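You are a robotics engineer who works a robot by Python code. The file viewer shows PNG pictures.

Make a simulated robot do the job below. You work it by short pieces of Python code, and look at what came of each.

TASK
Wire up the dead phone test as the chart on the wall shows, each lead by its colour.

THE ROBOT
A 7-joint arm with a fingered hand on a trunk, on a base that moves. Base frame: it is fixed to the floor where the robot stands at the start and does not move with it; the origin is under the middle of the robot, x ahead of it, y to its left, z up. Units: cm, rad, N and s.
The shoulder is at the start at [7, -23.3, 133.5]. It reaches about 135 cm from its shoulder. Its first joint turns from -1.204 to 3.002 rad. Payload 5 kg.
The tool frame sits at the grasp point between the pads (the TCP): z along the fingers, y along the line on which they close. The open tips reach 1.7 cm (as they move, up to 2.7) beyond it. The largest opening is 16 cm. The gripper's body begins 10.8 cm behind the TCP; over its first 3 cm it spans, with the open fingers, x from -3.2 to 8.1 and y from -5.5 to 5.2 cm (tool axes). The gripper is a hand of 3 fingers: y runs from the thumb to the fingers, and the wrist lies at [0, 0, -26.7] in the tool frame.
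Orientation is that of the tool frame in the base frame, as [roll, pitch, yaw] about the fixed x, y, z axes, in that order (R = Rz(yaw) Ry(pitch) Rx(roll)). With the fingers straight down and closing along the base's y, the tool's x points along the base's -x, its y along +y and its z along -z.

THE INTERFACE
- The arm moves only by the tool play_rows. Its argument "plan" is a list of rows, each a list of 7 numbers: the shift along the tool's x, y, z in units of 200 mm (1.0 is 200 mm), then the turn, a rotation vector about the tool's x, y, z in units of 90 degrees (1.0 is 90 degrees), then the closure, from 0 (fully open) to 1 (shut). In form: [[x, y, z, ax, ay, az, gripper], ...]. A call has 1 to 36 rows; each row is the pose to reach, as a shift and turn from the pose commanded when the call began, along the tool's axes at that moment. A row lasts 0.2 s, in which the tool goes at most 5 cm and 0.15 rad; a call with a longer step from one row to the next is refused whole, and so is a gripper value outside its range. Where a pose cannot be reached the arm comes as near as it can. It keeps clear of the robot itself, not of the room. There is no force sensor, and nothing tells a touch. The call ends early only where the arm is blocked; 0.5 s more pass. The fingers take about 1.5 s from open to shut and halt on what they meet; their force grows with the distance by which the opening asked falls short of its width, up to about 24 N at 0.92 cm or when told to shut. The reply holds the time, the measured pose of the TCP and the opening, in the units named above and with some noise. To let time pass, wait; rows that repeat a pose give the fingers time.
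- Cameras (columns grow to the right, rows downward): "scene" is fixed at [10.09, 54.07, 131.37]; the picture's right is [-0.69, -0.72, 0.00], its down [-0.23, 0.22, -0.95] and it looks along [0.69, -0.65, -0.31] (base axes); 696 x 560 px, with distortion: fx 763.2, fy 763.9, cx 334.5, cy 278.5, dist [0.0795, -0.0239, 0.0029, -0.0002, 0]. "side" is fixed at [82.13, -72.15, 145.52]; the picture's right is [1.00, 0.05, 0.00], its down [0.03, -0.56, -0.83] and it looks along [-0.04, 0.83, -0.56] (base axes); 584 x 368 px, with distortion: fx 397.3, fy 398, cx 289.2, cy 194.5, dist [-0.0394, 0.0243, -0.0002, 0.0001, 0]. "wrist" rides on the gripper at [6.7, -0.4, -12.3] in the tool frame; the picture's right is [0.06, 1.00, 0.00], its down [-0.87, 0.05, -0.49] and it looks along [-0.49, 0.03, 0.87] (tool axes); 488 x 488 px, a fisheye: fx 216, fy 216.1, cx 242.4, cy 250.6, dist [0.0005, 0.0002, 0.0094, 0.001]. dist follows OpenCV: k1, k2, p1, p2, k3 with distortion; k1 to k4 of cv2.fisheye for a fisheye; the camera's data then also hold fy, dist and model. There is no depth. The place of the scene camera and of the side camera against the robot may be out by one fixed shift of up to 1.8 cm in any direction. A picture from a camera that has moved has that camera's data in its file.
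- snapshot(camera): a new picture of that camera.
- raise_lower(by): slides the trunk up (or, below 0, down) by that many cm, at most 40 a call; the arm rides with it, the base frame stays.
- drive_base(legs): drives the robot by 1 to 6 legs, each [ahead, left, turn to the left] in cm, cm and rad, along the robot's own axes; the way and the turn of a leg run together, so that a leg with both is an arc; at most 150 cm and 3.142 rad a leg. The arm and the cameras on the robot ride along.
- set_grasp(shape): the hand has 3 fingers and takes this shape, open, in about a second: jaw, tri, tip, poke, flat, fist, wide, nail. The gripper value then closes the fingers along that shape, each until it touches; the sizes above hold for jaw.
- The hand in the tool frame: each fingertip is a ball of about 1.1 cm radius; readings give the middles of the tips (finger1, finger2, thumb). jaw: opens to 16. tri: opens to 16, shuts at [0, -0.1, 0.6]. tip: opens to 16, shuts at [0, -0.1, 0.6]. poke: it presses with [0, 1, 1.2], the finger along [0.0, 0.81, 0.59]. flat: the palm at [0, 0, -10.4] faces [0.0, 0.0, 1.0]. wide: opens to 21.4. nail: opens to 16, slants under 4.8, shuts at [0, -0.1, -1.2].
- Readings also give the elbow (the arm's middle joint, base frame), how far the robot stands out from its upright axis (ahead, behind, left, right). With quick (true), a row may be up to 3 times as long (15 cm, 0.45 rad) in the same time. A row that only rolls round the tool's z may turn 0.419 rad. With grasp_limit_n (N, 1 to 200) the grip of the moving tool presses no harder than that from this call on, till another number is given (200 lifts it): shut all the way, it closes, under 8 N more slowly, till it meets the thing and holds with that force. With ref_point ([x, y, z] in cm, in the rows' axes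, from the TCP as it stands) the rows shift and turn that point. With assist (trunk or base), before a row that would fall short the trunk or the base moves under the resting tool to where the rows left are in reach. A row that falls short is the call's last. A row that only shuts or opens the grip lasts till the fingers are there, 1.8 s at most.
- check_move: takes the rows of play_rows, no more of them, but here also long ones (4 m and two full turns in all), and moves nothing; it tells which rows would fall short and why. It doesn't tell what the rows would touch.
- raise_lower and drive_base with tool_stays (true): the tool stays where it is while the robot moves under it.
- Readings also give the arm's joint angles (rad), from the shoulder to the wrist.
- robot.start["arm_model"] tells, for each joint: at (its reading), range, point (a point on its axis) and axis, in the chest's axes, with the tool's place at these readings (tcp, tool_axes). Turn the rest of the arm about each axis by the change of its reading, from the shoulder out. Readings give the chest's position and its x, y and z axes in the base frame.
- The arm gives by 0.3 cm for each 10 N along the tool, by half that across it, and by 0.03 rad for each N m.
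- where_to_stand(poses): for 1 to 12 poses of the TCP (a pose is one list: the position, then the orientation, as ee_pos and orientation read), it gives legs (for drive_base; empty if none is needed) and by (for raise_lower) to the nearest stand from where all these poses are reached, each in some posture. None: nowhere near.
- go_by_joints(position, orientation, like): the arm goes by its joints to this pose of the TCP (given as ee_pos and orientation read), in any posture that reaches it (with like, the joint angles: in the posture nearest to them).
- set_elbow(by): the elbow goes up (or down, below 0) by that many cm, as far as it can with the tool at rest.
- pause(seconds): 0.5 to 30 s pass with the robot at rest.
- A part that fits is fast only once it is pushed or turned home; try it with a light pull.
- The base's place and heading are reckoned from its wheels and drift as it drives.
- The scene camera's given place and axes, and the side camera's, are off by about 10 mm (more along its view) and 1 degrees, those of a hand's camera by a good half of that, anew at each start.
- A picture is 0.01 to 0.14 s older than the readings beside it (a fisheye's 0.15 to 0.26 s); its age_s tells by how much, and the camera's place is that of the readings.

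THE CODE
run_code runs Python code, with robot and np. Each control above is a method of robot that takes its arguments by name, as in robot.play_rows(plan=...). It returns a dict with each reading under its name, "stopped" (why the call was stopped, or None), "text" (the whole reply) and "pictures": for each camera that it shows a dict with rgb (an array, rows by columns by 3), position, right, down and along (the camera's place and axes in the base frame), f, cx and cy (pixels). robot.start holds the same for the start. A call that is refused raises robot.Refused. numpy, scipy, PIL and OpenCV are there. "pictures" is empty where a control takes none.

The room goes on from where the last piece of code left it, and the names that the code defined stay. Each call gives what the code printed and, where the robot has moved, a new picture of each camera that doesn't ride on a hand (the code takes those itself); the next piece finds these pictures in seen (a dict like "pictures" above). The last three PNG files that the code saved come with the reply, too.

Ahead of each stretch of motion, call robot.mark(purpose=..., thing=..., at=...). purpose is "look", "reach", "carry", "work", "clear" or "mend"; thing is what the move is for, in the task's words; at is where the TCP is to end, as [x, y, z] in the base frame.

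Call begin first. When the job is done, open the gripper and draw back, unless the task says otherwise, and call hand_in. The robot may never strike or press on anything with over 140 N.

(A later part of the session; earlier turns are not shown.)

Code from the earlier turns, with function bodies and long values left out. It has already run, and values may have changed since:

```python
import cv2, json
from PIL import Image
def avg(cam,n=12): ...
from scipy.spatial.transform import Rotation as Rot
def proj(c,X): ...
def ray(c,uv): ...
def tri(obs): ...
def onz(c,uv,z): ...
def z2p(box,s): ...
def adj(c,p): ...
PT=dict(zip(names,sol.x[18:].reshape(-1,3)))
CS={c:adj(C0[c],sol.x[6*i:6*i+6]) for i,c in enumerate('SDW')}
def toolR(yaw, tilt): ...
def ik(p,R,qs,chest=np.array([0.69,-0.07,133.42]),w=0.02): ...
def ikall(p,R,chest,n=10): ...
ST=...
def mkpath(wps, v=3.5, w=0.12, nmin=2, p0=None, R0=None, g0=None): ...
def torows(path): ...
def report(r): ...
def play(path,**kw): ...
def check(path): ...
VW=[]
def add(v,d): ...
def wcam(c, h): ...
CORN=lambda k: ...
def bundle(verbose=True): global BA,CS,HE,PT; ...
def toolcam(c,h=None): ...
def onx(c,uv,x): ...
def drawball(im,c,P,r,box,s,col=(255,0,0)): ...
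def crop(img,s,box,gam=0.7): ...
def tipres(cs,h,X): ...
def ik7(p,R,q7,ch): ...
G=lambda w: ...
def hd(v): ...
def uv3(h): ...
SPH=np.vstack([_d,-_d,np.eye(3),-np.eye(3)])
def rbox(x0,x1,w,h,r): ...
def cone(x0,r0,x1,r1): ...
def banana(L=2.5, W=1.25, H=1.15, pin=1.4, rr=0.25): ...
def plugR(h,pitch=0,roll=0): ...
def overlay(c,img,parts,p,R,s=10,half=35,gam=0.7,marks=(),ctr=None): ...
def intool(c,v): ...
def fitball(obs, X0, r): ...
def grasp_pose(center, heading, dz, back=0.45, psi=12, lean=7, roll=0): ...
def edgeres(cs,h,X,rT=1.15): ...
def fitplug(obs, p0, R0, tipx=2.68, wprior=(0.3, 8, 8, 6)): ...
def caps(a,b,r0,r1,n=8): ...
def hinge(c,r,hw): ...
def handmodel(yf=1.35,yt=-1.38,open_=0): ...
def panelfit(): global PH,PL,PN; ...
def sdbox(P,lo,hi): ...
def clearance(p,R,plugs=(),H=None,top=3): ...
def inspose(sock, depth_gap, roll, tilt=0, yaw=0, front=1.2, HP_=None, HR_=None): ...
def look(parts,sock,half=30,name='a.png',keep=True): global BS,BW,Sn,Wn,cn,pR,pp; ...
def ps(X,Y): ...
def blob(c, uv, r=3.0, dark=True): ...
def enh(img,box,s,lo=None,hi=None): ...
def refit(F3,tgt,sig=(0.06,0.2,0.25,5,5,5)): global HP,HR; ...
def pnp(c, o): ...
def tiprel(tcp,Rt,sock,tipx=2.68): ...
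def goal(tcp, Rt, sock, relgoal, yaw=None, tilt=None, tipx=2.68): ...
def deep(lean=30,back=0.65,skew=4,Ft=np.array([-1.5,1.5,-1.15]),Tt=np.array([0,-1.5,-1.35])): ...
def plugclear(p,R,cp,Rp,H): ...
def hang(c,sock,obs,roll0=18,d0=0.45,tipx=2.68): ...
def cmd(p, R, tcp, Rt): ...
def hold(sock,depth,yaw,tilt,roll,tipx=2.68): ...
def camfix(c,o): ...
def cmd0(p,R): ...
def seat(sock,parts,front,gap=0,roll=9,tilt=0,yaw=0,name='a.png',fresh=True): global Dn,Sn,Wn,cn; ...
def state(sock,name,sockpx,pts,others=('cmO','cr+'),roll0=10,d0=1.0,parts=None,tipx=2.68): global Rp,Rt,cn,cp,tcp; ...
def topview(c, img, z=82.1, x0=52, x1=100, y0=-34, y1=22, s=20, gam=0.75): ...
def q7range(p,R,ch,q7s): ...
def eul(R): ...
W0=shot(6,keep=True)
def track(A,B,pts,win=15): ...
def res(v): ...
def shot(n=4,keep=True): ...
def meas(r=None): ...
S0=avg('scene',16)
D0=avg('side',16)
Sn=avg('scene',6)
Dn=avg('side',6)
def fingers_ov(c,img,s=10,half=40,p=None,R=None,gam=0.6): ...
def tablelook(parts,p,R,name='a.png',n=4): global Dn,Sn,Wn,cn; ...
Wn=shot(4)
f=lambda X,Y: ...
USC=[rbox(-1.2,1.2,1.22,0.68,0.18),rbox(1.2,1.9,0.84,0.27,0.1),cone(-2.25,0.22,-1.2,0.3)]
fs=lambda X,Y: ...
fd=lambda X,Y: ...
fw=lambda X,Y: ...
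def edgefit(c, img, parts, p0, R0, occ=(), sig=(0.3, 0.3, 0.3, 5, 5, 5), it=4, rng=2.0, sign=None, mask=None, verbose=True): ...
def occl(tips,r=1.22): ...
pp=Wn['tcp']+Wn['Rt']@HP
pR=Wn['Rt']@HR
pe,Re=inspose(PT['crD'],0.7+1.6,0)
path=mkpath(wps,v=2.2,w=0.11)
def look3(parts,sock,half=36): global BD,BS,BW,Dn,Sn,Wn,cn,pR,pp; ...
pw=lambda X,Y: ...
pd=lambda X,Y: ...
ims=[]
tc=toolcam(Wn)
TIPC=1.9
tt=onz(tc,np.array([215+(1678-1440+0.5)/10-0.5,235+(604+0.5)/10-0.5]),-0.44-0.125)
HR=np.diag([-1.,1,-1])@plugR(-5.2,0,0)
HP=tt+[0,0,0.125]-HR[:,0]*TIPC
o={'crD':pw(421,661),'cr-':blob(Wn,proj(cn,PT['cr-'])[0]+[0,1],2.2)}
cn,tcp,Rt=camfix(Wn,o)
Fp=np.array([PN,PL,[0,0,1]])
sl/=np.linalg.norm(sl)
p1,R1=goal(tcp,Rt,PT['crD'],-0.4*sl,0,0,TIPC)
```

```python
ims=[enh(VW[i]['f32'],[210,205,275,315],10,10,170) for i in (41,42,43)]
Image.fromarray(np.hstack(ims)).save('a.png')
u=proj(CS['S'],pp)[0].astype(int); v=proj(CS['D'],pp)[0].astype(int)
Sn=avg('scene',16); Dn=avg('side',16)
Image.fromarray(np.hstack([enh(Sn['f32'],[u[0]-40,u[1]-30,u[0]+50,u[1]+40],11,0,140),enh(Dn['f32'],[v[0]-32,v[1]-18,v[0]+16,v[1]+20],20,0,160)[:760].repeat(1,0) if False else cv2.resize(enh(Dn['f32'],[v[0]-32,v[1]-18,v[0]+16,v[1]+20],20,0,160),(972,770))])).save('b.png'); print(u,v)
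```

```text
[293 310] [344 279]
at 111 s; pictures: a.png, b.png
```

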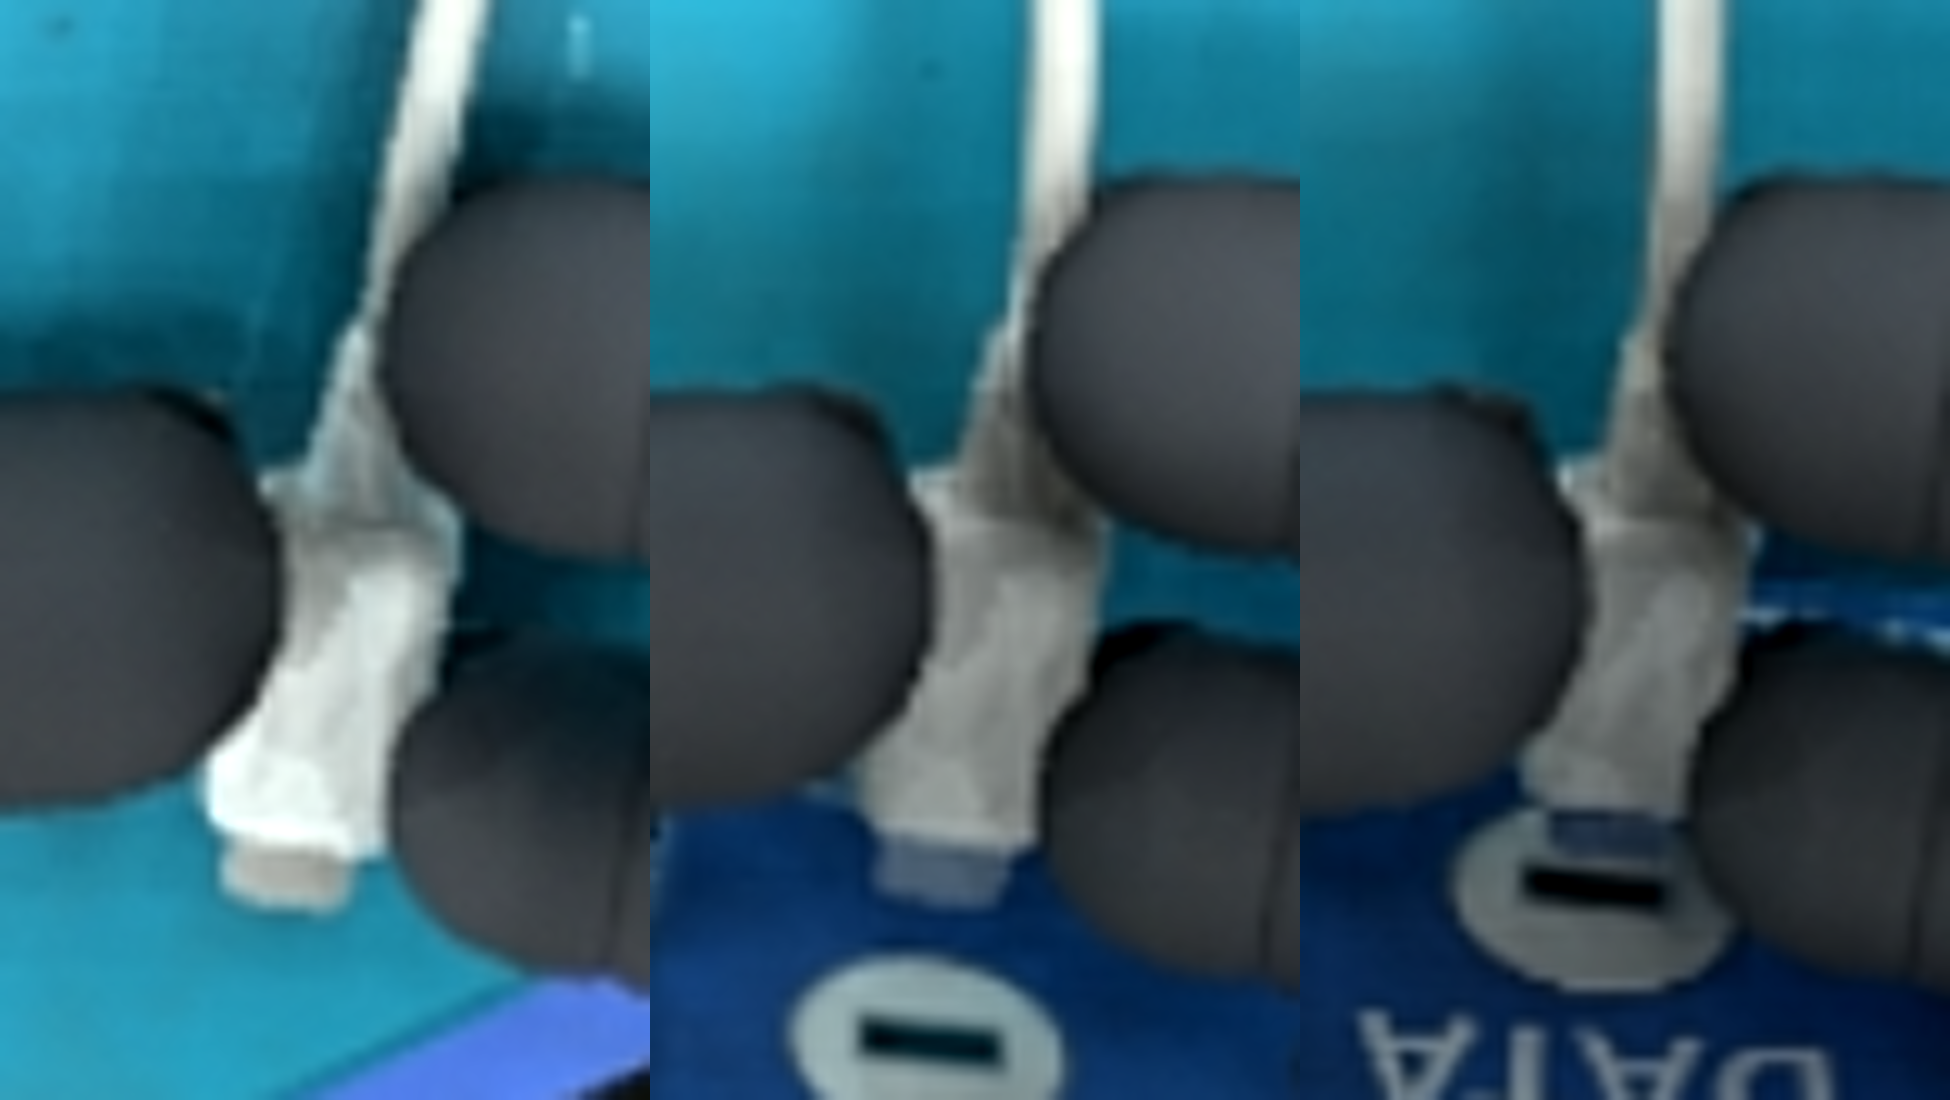

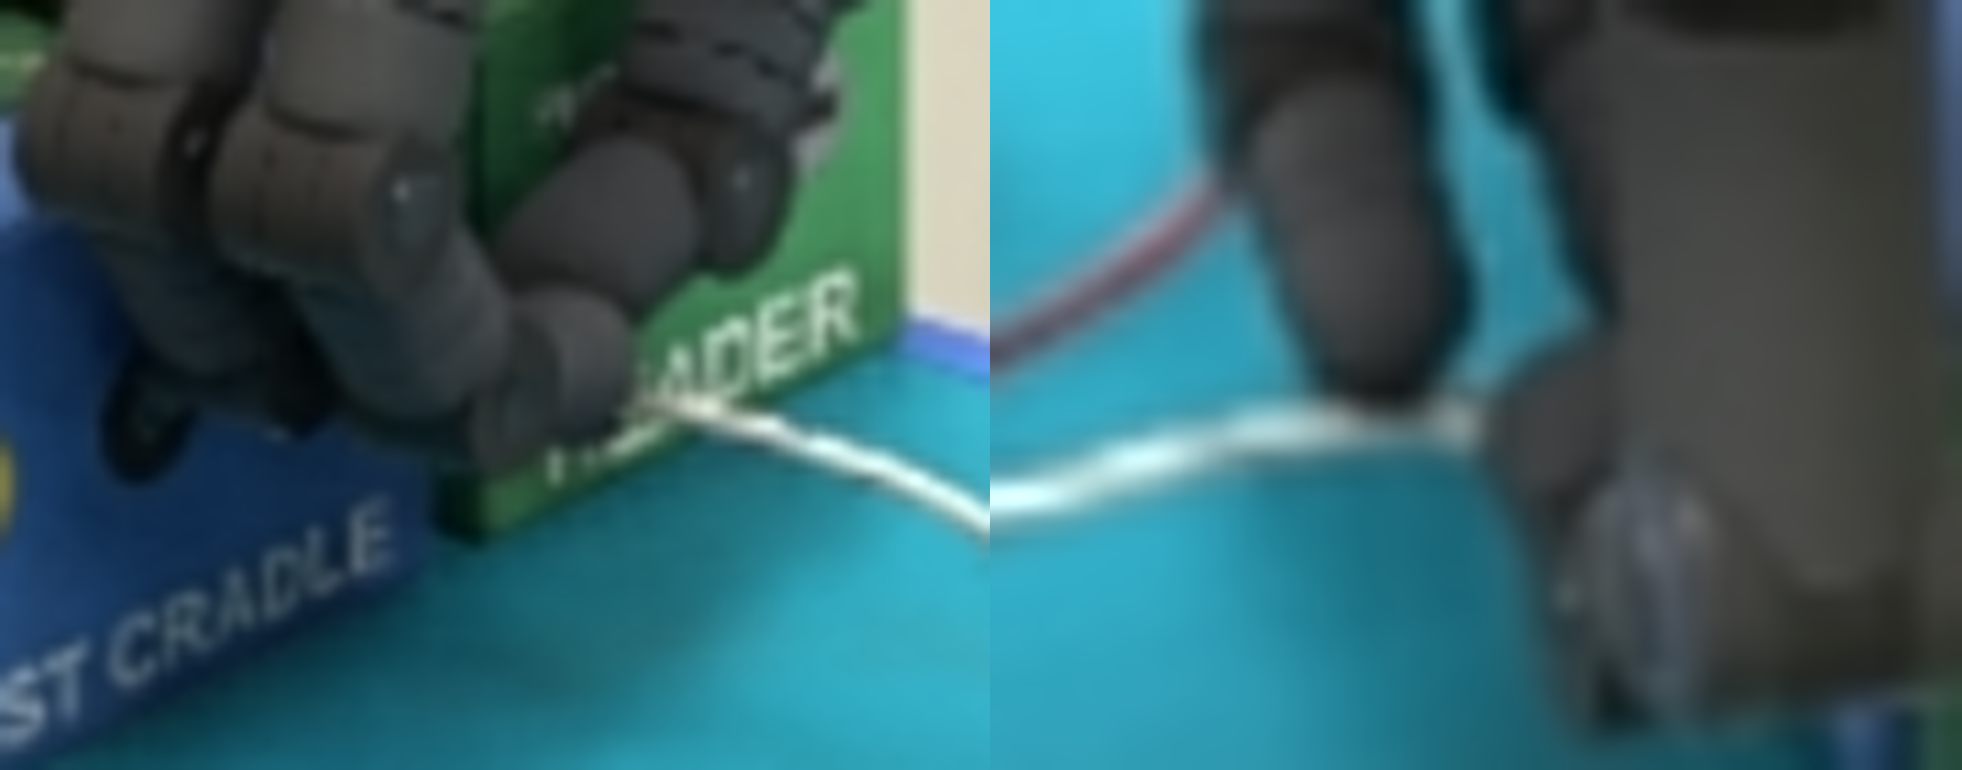

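```python
cn=wcam(Wn,HE)
o={'crD':pw(424,573),'cr-':blob(Wn,proj(cn,PT['cr-'])[0]+[0,0.5],2.2)}; print(o,proj(cn,PT['cr-']))
cn,tcp,Rt=camfix(Wn,{'crD':o['crD']})
def onpanel(c,uv,P,d=0):
    r_=ray(c,uv); return c['position']+r_*((P+d*PN-c['position'])@PN)/(r_@PN)
tc=toolcam(Wn)
for d in (-0.3,-0.15,0):
    X=onpanel(cn,pw(443,535),PT['crD'],d); print(d,Fp@(X-PT['crD']),'tool',Rt.T@(X-tcp))
# fit by points: shell tip top, body front top, body rear top, relief end
g=lambda k,X,Y:np.array([210+(X-650*k+0.5)/10-0.5,205+(Y+0.5)/10-0.5])
obsP={41:[g(0,285,908),g(0,293,846),g(0,368,535),g(0,372,335)],42:[g(1,938,905),g(1,945,843),g(1,1018,530),g(1,1022,332)],43:[g(2,1607,856),g(2,1612,815),g(2,1668,535),g(2,1660,342)]}
g0=lambda X,Y:np.array([215+(X+0.5)/10-0.5,235+(Y+0.5)/10-0.5])
t39=toolcam(VW[39]); ob=[g0(172,604),g0(183,541),g0(280,222),g0(335,42)]
for zz,u in zip((0.13,0.36,0.36,0.2),ob): print('table',onz(t39,u,-0.43-zz))
cx=wcam(VW[42],HE); cx2=wcam(VW[43],HE)
for nm,cc,ptsu in [('42',cx,[np.array([203+(249+.5)/12-.5,254+(652+.5)/12-.5]),np.array([203+(585+.5)/12-.5,254+(690+.5)/12-.5]),np.array([203+(410+.5)/12-.5,254+(555+.5)/12-.5]),np.array([203+(425+.5)/12-.5,254+(790+.5)/12-.5]),np.array([203+(335+.5)/12-.5,254+(630+.5)/12-.5]),np.array([203+(510+.5)/12-.5,254+(695+.5)/12-.5])])]:
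    print([ (Fp@(onpanel(cc,u,PT['crD'])-PT['crD'])).round(2) for u in ptsu])
print('panel corners rel',[(k,(Fp@(PT[k]-PT['crD'])).round(2)) for k in ['crTFL','crTFR','cr+','cr-','rdP','rdTFL','rdTFR','ps+','psTFR']])
```

```text
{'crD': array([238.875, 293.292]), 'cr-': array([291.112, 300.78 ])} [[291.158 297.716]]
shift [0.002 0.012 0.005] res [0. 0.]
-0.3 [-0.3    0.069 -0.001] tool [-2.947  0.136 -0.131]
-0.15 [-0.15   0.089 -0.179] tool [-3.099  0.142  0.047]
0 [-0.     0.109 -0.358] tool [-3.25   0.148  0.226]
table [-3.045 -0.437 -0.56 ]
table [-2.295 -0.377 -0.79 ]
table [ 0.128  0.109 -0.79 ]
table [ 1.224  0.356 -0.63 ]
[array([-0.  , -1.02,  0.18]), array([0.  , 0.98, 0.19]), array([-0.  , -0.07, -0.89]), array([-0.  ,  0.03,  1.16]), array([ 0.  , -0.52, -0.11]), array([0.  , 0.53, 0.3 ])]
panel corners rel [('crTFL', array([0.14, 9.43, 3.4 ])), ('crTFR', array([ 0.01, -2.  ,  3.47])), ('cr+', array([-0.05,  7.46,  0.02])), ('cr-', array([-0.04,  3.75,  0.02])), ('rdP', array([ 0.  , -6.01, -0.01])), ('rdTFL', array([-0.01, -3.14,  3.44])), ('rdTFR', array([  0.04, -13.03,   3.41])), ('ps+', array([-0.06, 25.27,  0.1 ])), ('psTFR', array([ 0.06, 23.16, 10.38]))]
at 111 s; pictures: none, as the robot has not moved
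```

```python
def disc(r=1.0,d=0): 
    t=np.linspace(0,2*np.pi,32,endpoint=False); return np.c_[np.full(32,d),r*np.cos(t),r*np.sin(t)]
slotC=np.array([[0,y,z] for y in(-.52,.52) for z in(-.2,.2)])
rows=[]
for k in('crD','rdP'):
    row=[]
    for c,img,s,h in[(CS['S'],S0['f32'],20,12),(CS['D'],D0['f32'],24,10),(wcam(W0,HE),W0['f32'],16,15),(wcam(VW[42],HE),VW[42]['f32'],12,20)]:
        row.append(overlay(c,img,[],PT[k],plugR(PH),s,h,1.0,marks=[PT[k]]))
    rows.append(np.hstack(row))
Image.fromarray(np.vstack(rows)).save('a.png')
Image.fromarray(np.hstack([enh(VW[42]['f32'],[218,294,258,326],22,90,150),enh(VW[43]['f32'],[219,278,259,310],22,50,125)])).save('b.png')
```

```text
at 111 s; pictures: a.png, b.png
```

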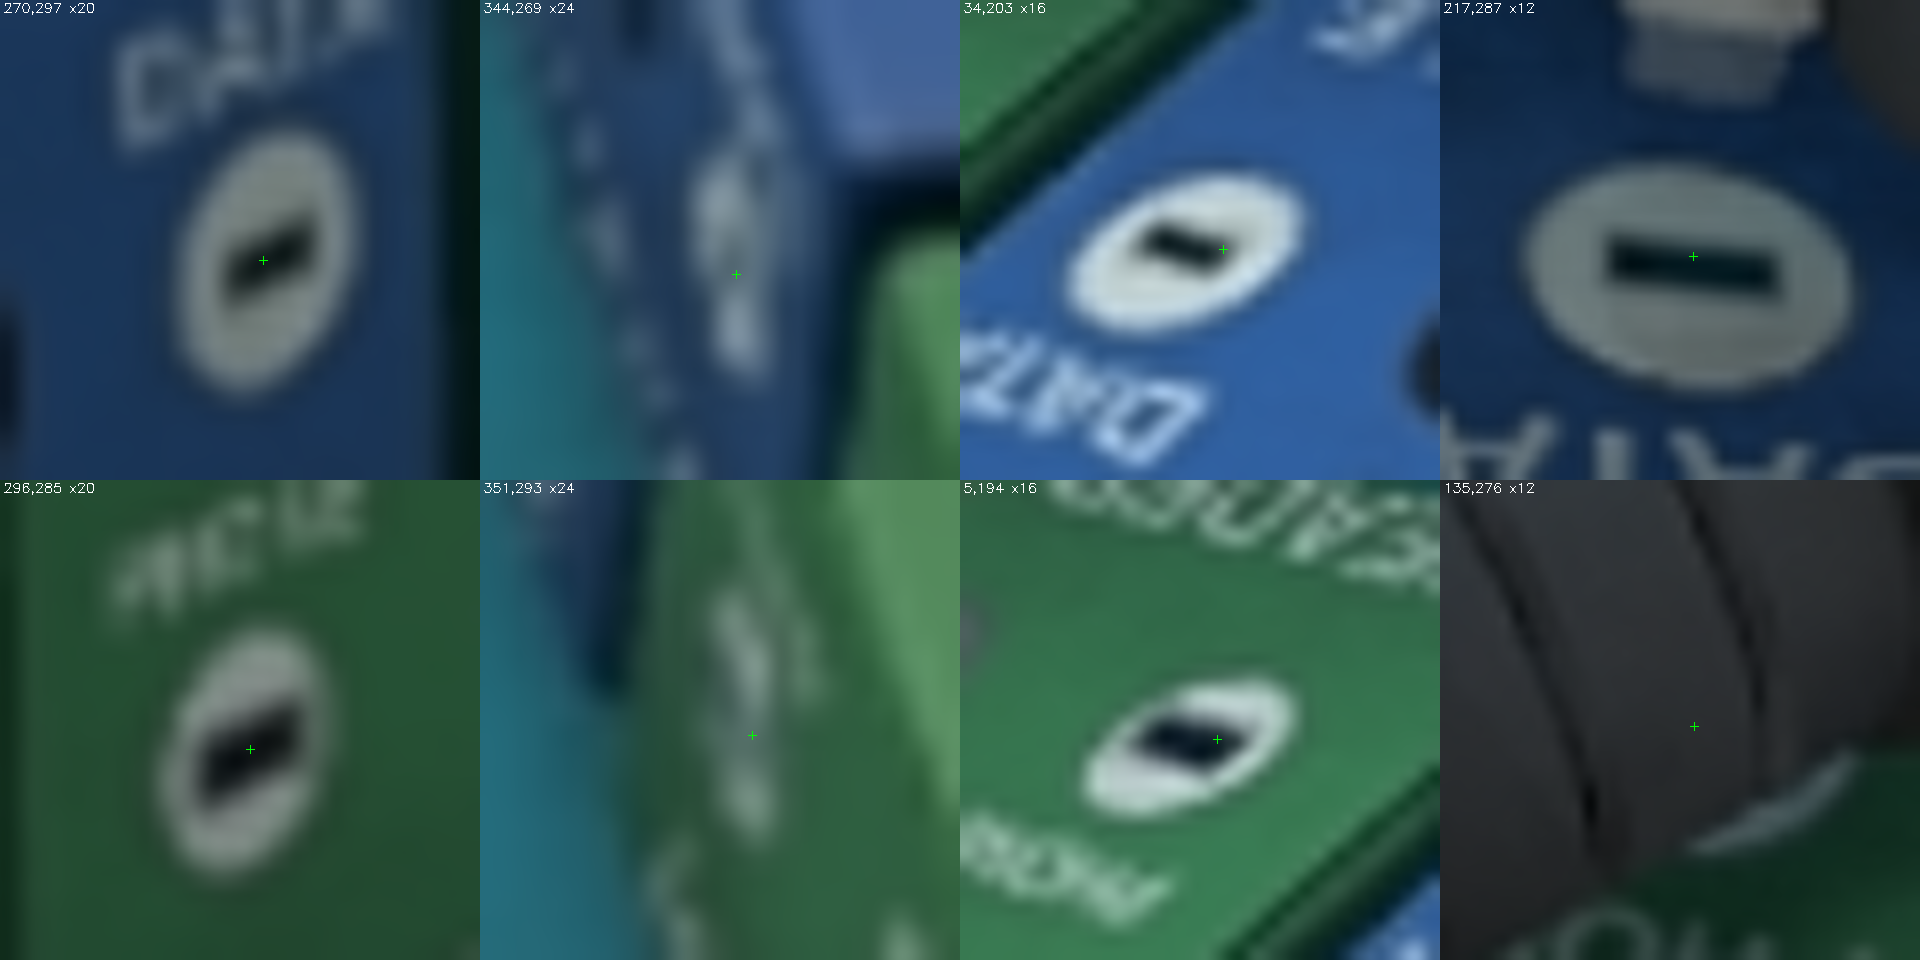

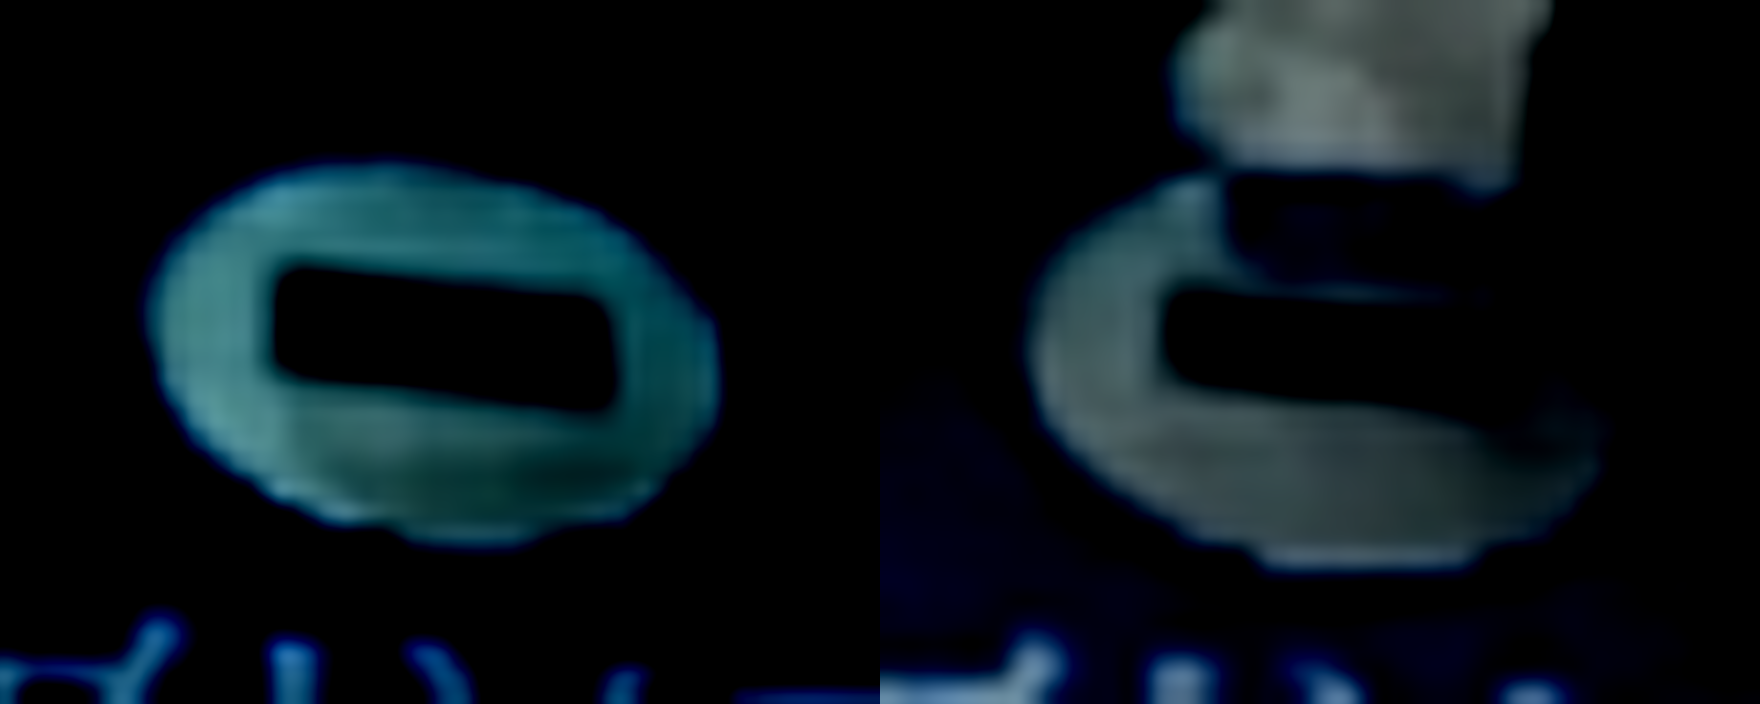

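```python
def marks(W,keys,s=12,h=10,name='a.png',gam=0.6,c=None):
    c=c or wcam(W,HE); tiles=[]; org={}
    for k in keys:
        u=proj(c,PT[k])[0]; x0=int(np.clip(u[0]-h,0,488-2*h)); y0=int(np.clip(u[1]-h,0,488-2*h)); org[k]=(x0,y0)
        im=crop(W['f32'],s,[x0,y0,x0+2*h,y0+2*h],gam); x,y=np.round((u-[x0,y0]+0.5)*s-0.5).astype(int); cv2.drawMarker(im,(int(x),int(y)),(255,0,255),cv2.MARKER_CROSS,7,1)
        cv2.putText(im,k,(3,12),0,0.45,(255,255,255),1); tiles.append(im)
    n=min(6,len(tiles))
    while len(tiles)%n: tiles.append(np.zeros_like(tiles[0]))
    Image.fromarray(np.vstack([np.hstack(tiles[i:i+n]) for i in range(0,len(tiles),n)])).save(name)
    return lambda k,X,Y:np.array(org[k])+(np.array([X%(2*h*s),Y%(2*h*s)])+0.5)/s-0.5
KS=['cmV','psG','ps-','cr-','crTFR','rdTFL','rdTFR','rdTBL','rdBFR','psTFR','crD','rdC']
m42=marks(VW[42],KS,s=15,name='a.png'); m43=marks(VW[43],KS,s=15,name='b.png')
```

```text
at 111 s; pictures: a.png, b.png
```

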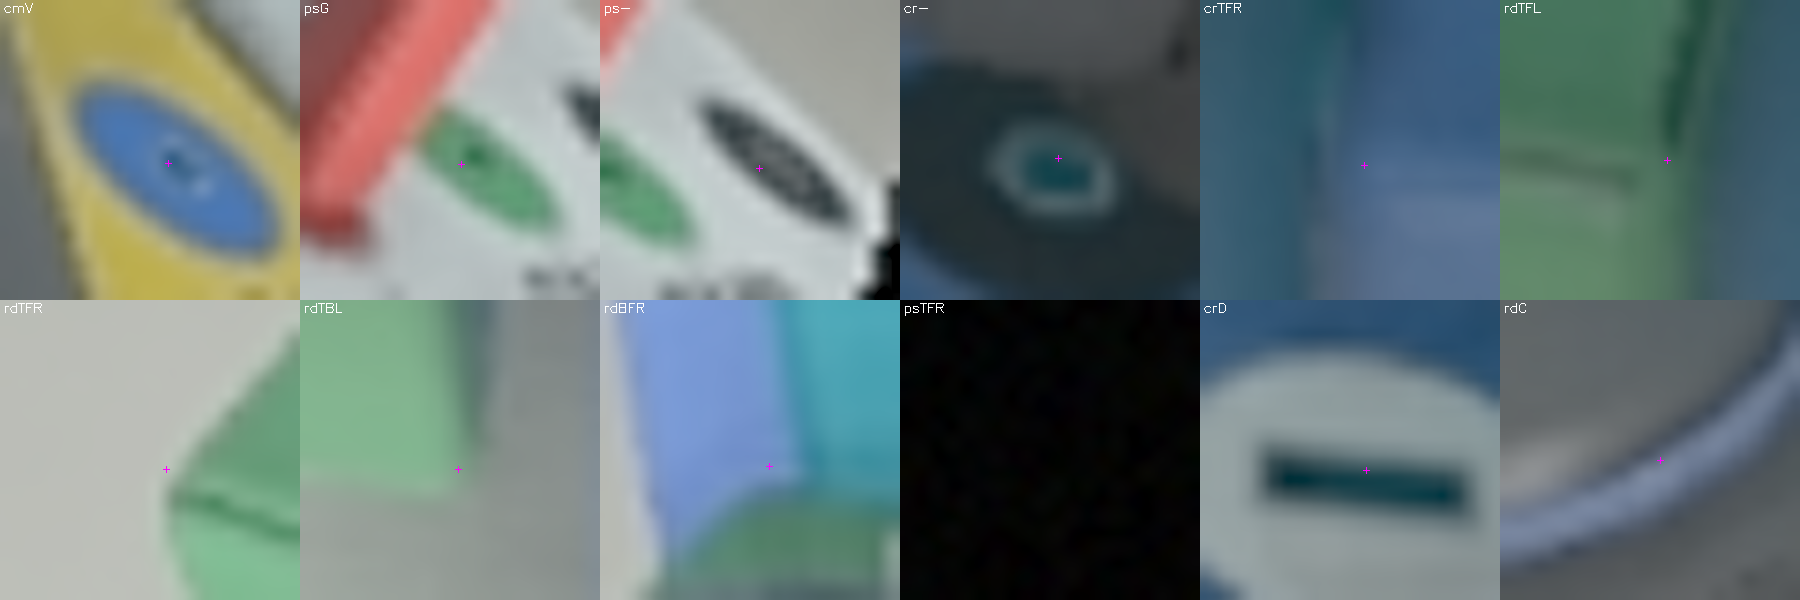

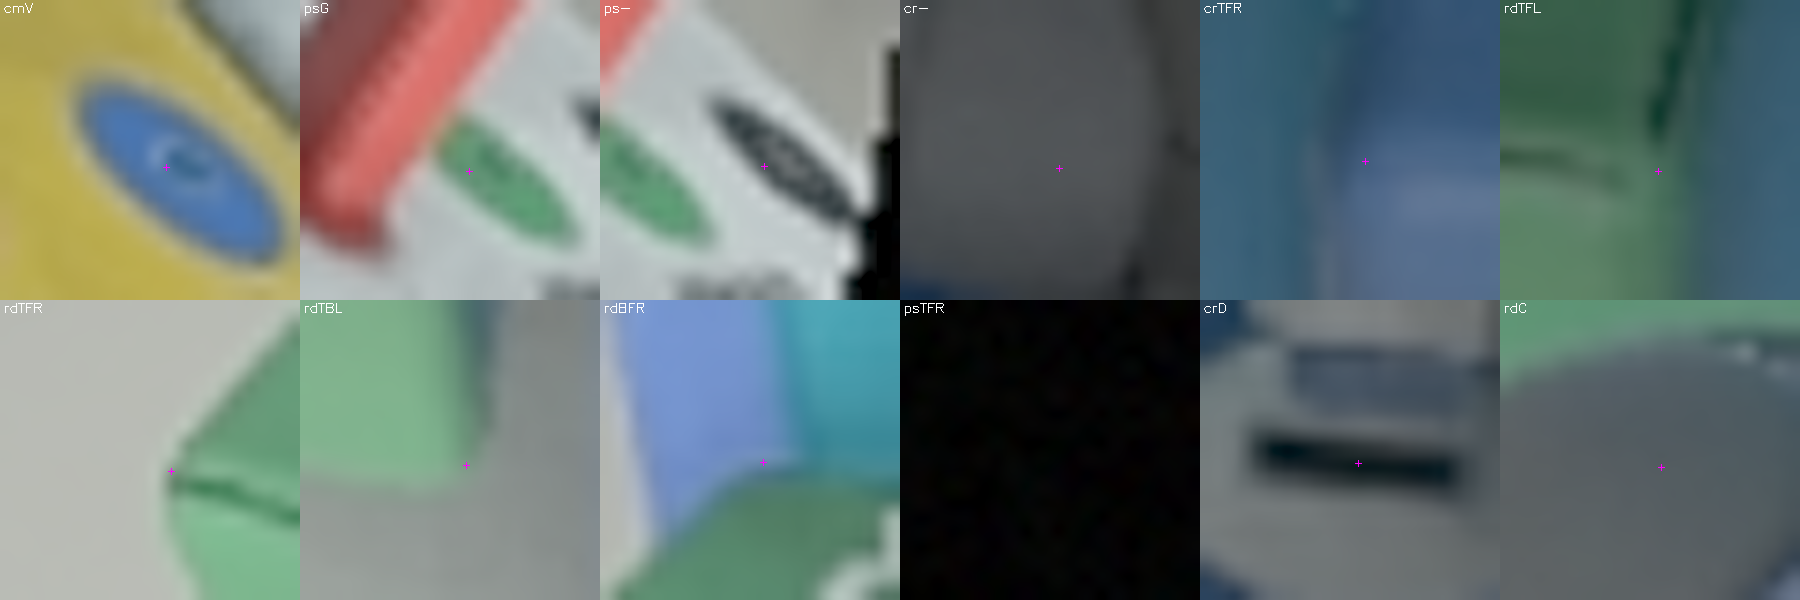

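```python
cn=wcam(Wn,HE)
o={'cmV':m43('cmV',187,165),'psG':m43('psG',497,163),'ps-':m43('ps-',785,160),'rdTFR':m43('rdTFR',170,480),'crD':m43('crD',1358,462)}
cn,tcp,Rt=camfix(Wn,o); print(tcp)
tc=toolcam(Wn)
def plug_at(zrel,pitch):
    # plug whose relief end lies on the wrist ray at tool height zrel
    R=np.diag([-1.,1,-1])@plugR(-2.8,pitch,0); e=onz(tc,g(2,1660,338),zrel-0.1)+[0,0,0.1]; return e+R[:,0]*2.28,R
tiles=[]
for zrel in(-0.7,-0.4,-0.1):
    p_,R_=plug_at(zrel,-8); cord=[cone(-4.5,0.16,-2.25,0.16)]
    balls=[((t+1.05*SPH)-p_)@R_ for t in Wn['tips']]
    P_=tcp+Rt@p_; RR=Rt@R_
    print(zrel,p_,'tip rel',Fp@(P_+RR[:,0]*1.9-PT['crD']))
    tiles.append(np.vstack([overlay(CS['D'],Dn['f32'],USC+cord+balls,P_,RR,16,18,0.6,ctr=tcp+Rt@[1,0,-0.5]),overlay(CS['S'],Sn['f32'],USC+cord+balls,P_,RR,9,32,0.6,ctr=tcp+Rt@[1,0,-0.5])]))
Image.fromarray(np.hstack(tiles)).save('a.png')
p_,R_=plug_at(-0.4,-8); Image.fromarray(overlay(tc,Wn['f32'],USC,p_,R_,12,36,0.7)).save('b.png')
```

```text
shift [ 0.053  0.005 -0.072] res [-0.2 -0.6 -1.6  0.5  0.1  0.  -0.6 -0.6  1.   0.6]
[ 89.861 -16.047  86.104]
-0.7 [-0.93   0.097 -0.383] tip rel [-0.377 -0.098 -0.091]
-0.4 [-1.079  0.11  -0.083] tip rel [-0.229 -0.072 -0.391]
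-0.1 [-1.229  0.122  0.217] tip rel [-0.081 -0.046 -0.691]
at 111 s; pictures: a.png, b.png
```

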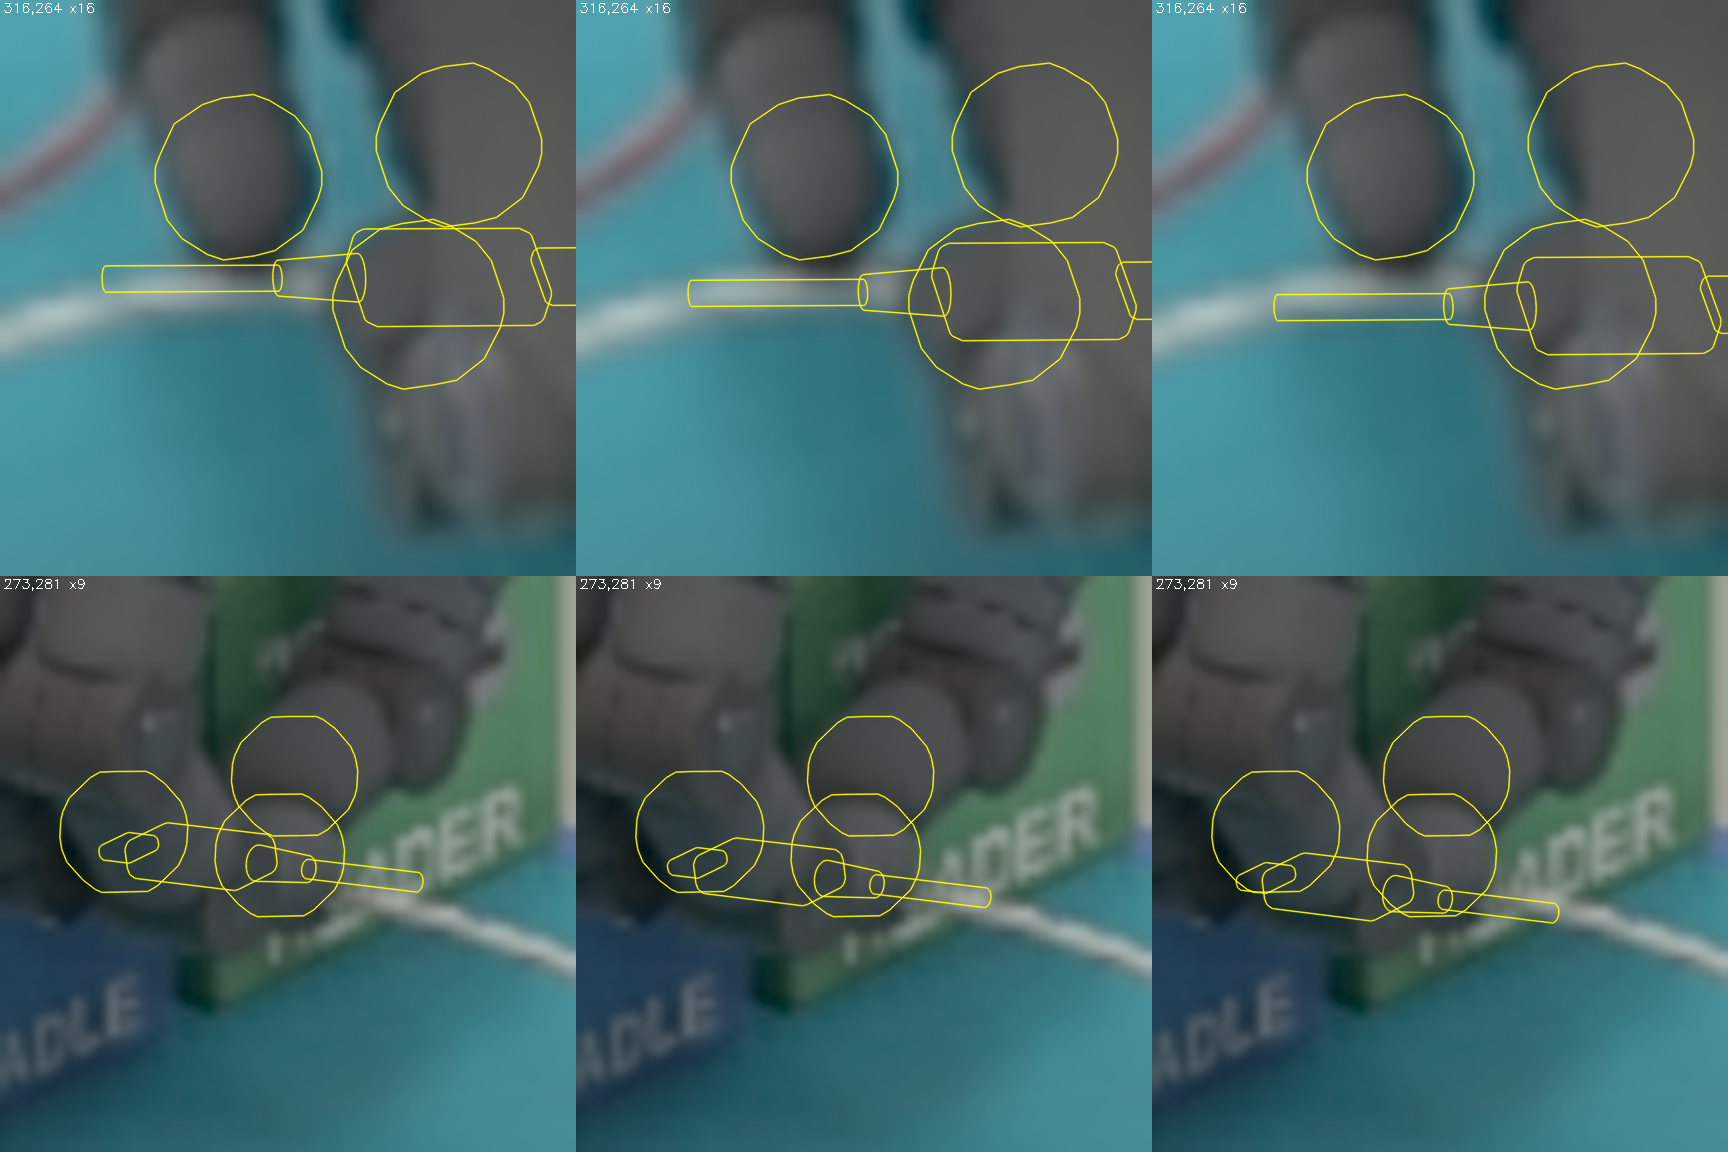

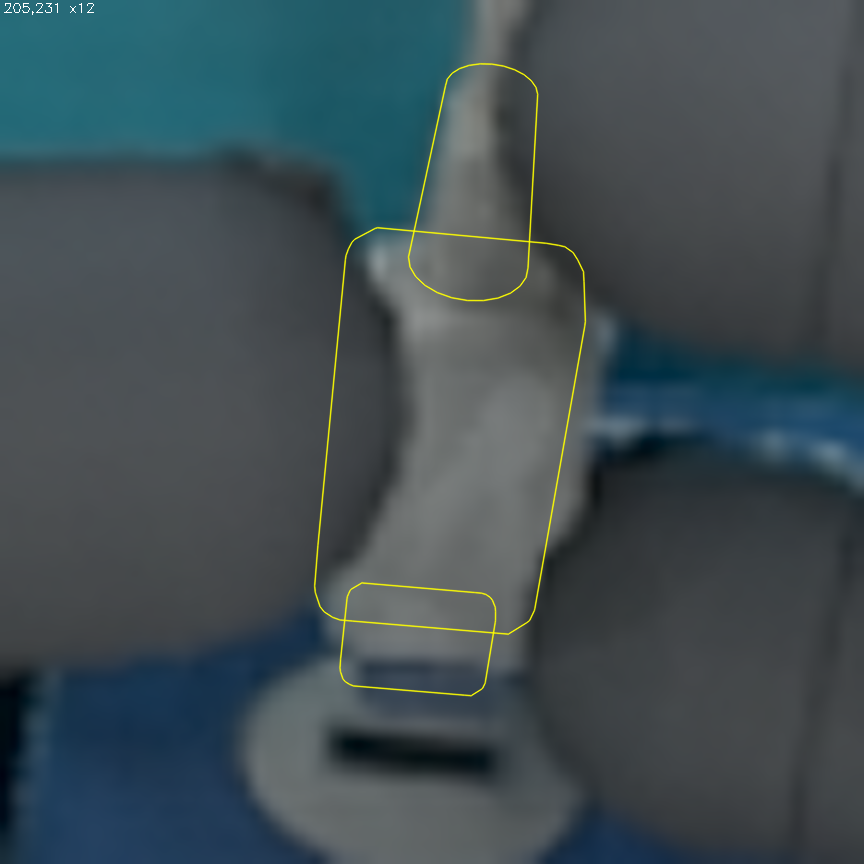

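```python
USC=[rbox(-1.23,1.23,1.24,0.72,0.17),rbox(1.23,1.96,0.85,0.27,0.09),cone(-2.33,0.22,-1.23,0.3)]; TIPC=1.96
HR=np.diag([-1.,1,-1])@plugR(-3,-4,0)
tt=onz(tc,pw(443,536),0.0); print(tt); HP=tt+HR@np.array([-TIPC,0,-0.125]); print(HP,'relief end',HP-HR[:,0]*2.33)
tiprel(tcp,Rt,PT['crD'],TIPC)
sl=Fp@Rt@(HP+HR[:,0]*TIPC-tc['position']); sl/=np.linalg.norm(sl); print('sight line',sl)
p1,R1=goal(tcp,Rt,PT['crD'],-0.62*sl+[0,0,0.0],0,0,TIPC); print(Fp@(p1-ST['p']),np.degrees(Rot.from_matrix(R1@ST['R'].T).as_rotvec()))
Image.fromarray(overlay(tc,Wn['f32'],USC,HP,HR,12,36,0.7)).save('b.png')
```

```text
[-3.066  0.141  0.   ]
[-1.105  0.244 -0.012] relief end [ 1.216  0.365 -0.175]
tip rel (in,left,up) [-0.14   0.058 -0.334] yaw 1.6 tilt -4.1
sight line [ 0.637  0.081 -0.766]
[-0.266 -0.022  0.594] [ 0.556 -4.016 -1.636]
at 111 s; pictures: b.png
```

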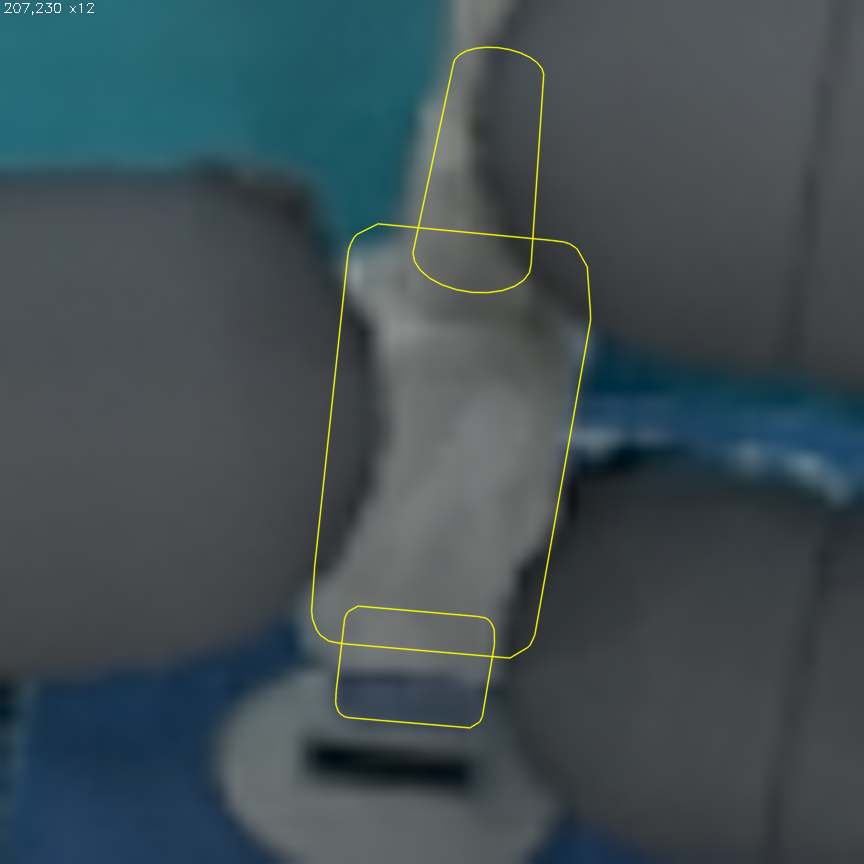

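```python
HR=np.diag([-1.,1,-1])@plugR(-3.5,-4.3,0)
HP=np.array([-3.07,0.11,-0.22])+HR@np.array([-TIPC,0,-0.125]); print(HP)
tiprel(tcp,Rt,PT['crD'],TIPC)
p1,R1=goal(tcp,Rt,PT['crD'],[-0.5,-0.04,0.32],0,0,TIPC); print(Fp@(p1-ST['p']))
robot.mark(purpose='mend',thing="white lead's small plug at the cradle's DATA socket",at=[float(x) for x in p1])
r=play([(ST['p']-0.3*PN,ST['R'],ST['g'])]+mkpath([(p1,R1,ST['g'])],v=0.3,w=0.04,p0=ST['p']-0.3*PN)+[(p1,R1,ST['g'])])
look3(USC,PT['crD'])
ims=[enh(VW[i]['f32'],[210,205,275,315],10,10,170) for i in (42,43,-1)]
Image.fromarray(np.hstack(ims)).save('b.png')
```

```text
[-1.11   0.23  -0.242]
tip rel (in,left,up) [-0.135  0.027 -0.114] yaw 1.1 tilt -4.4
[-0.356 -0.007  0.203]
stopped None | t 112.8 | pos [ 89.14 -16.1   86.56] err [-0.106 -0.172  0.326] roterr deg [ 0.035 -0.135  0.24 ] | open 0.71
  tips [[1.54, 1.34, -1.38], [-1.44, 1.53, -1.19], [0.0, -1.29, -1.55]] q [1.698, 0.674, -2.159, 1.079, -1.077, 0.298, 0.244] elbow [45.75, -22.3, 137.72]
tcp [ 89.145 -16.205  86.502] boxes [205 246 277 318] [329 261 365 297]
at 113 s; pictures: scene, side, a.png, o.png, b.png
```

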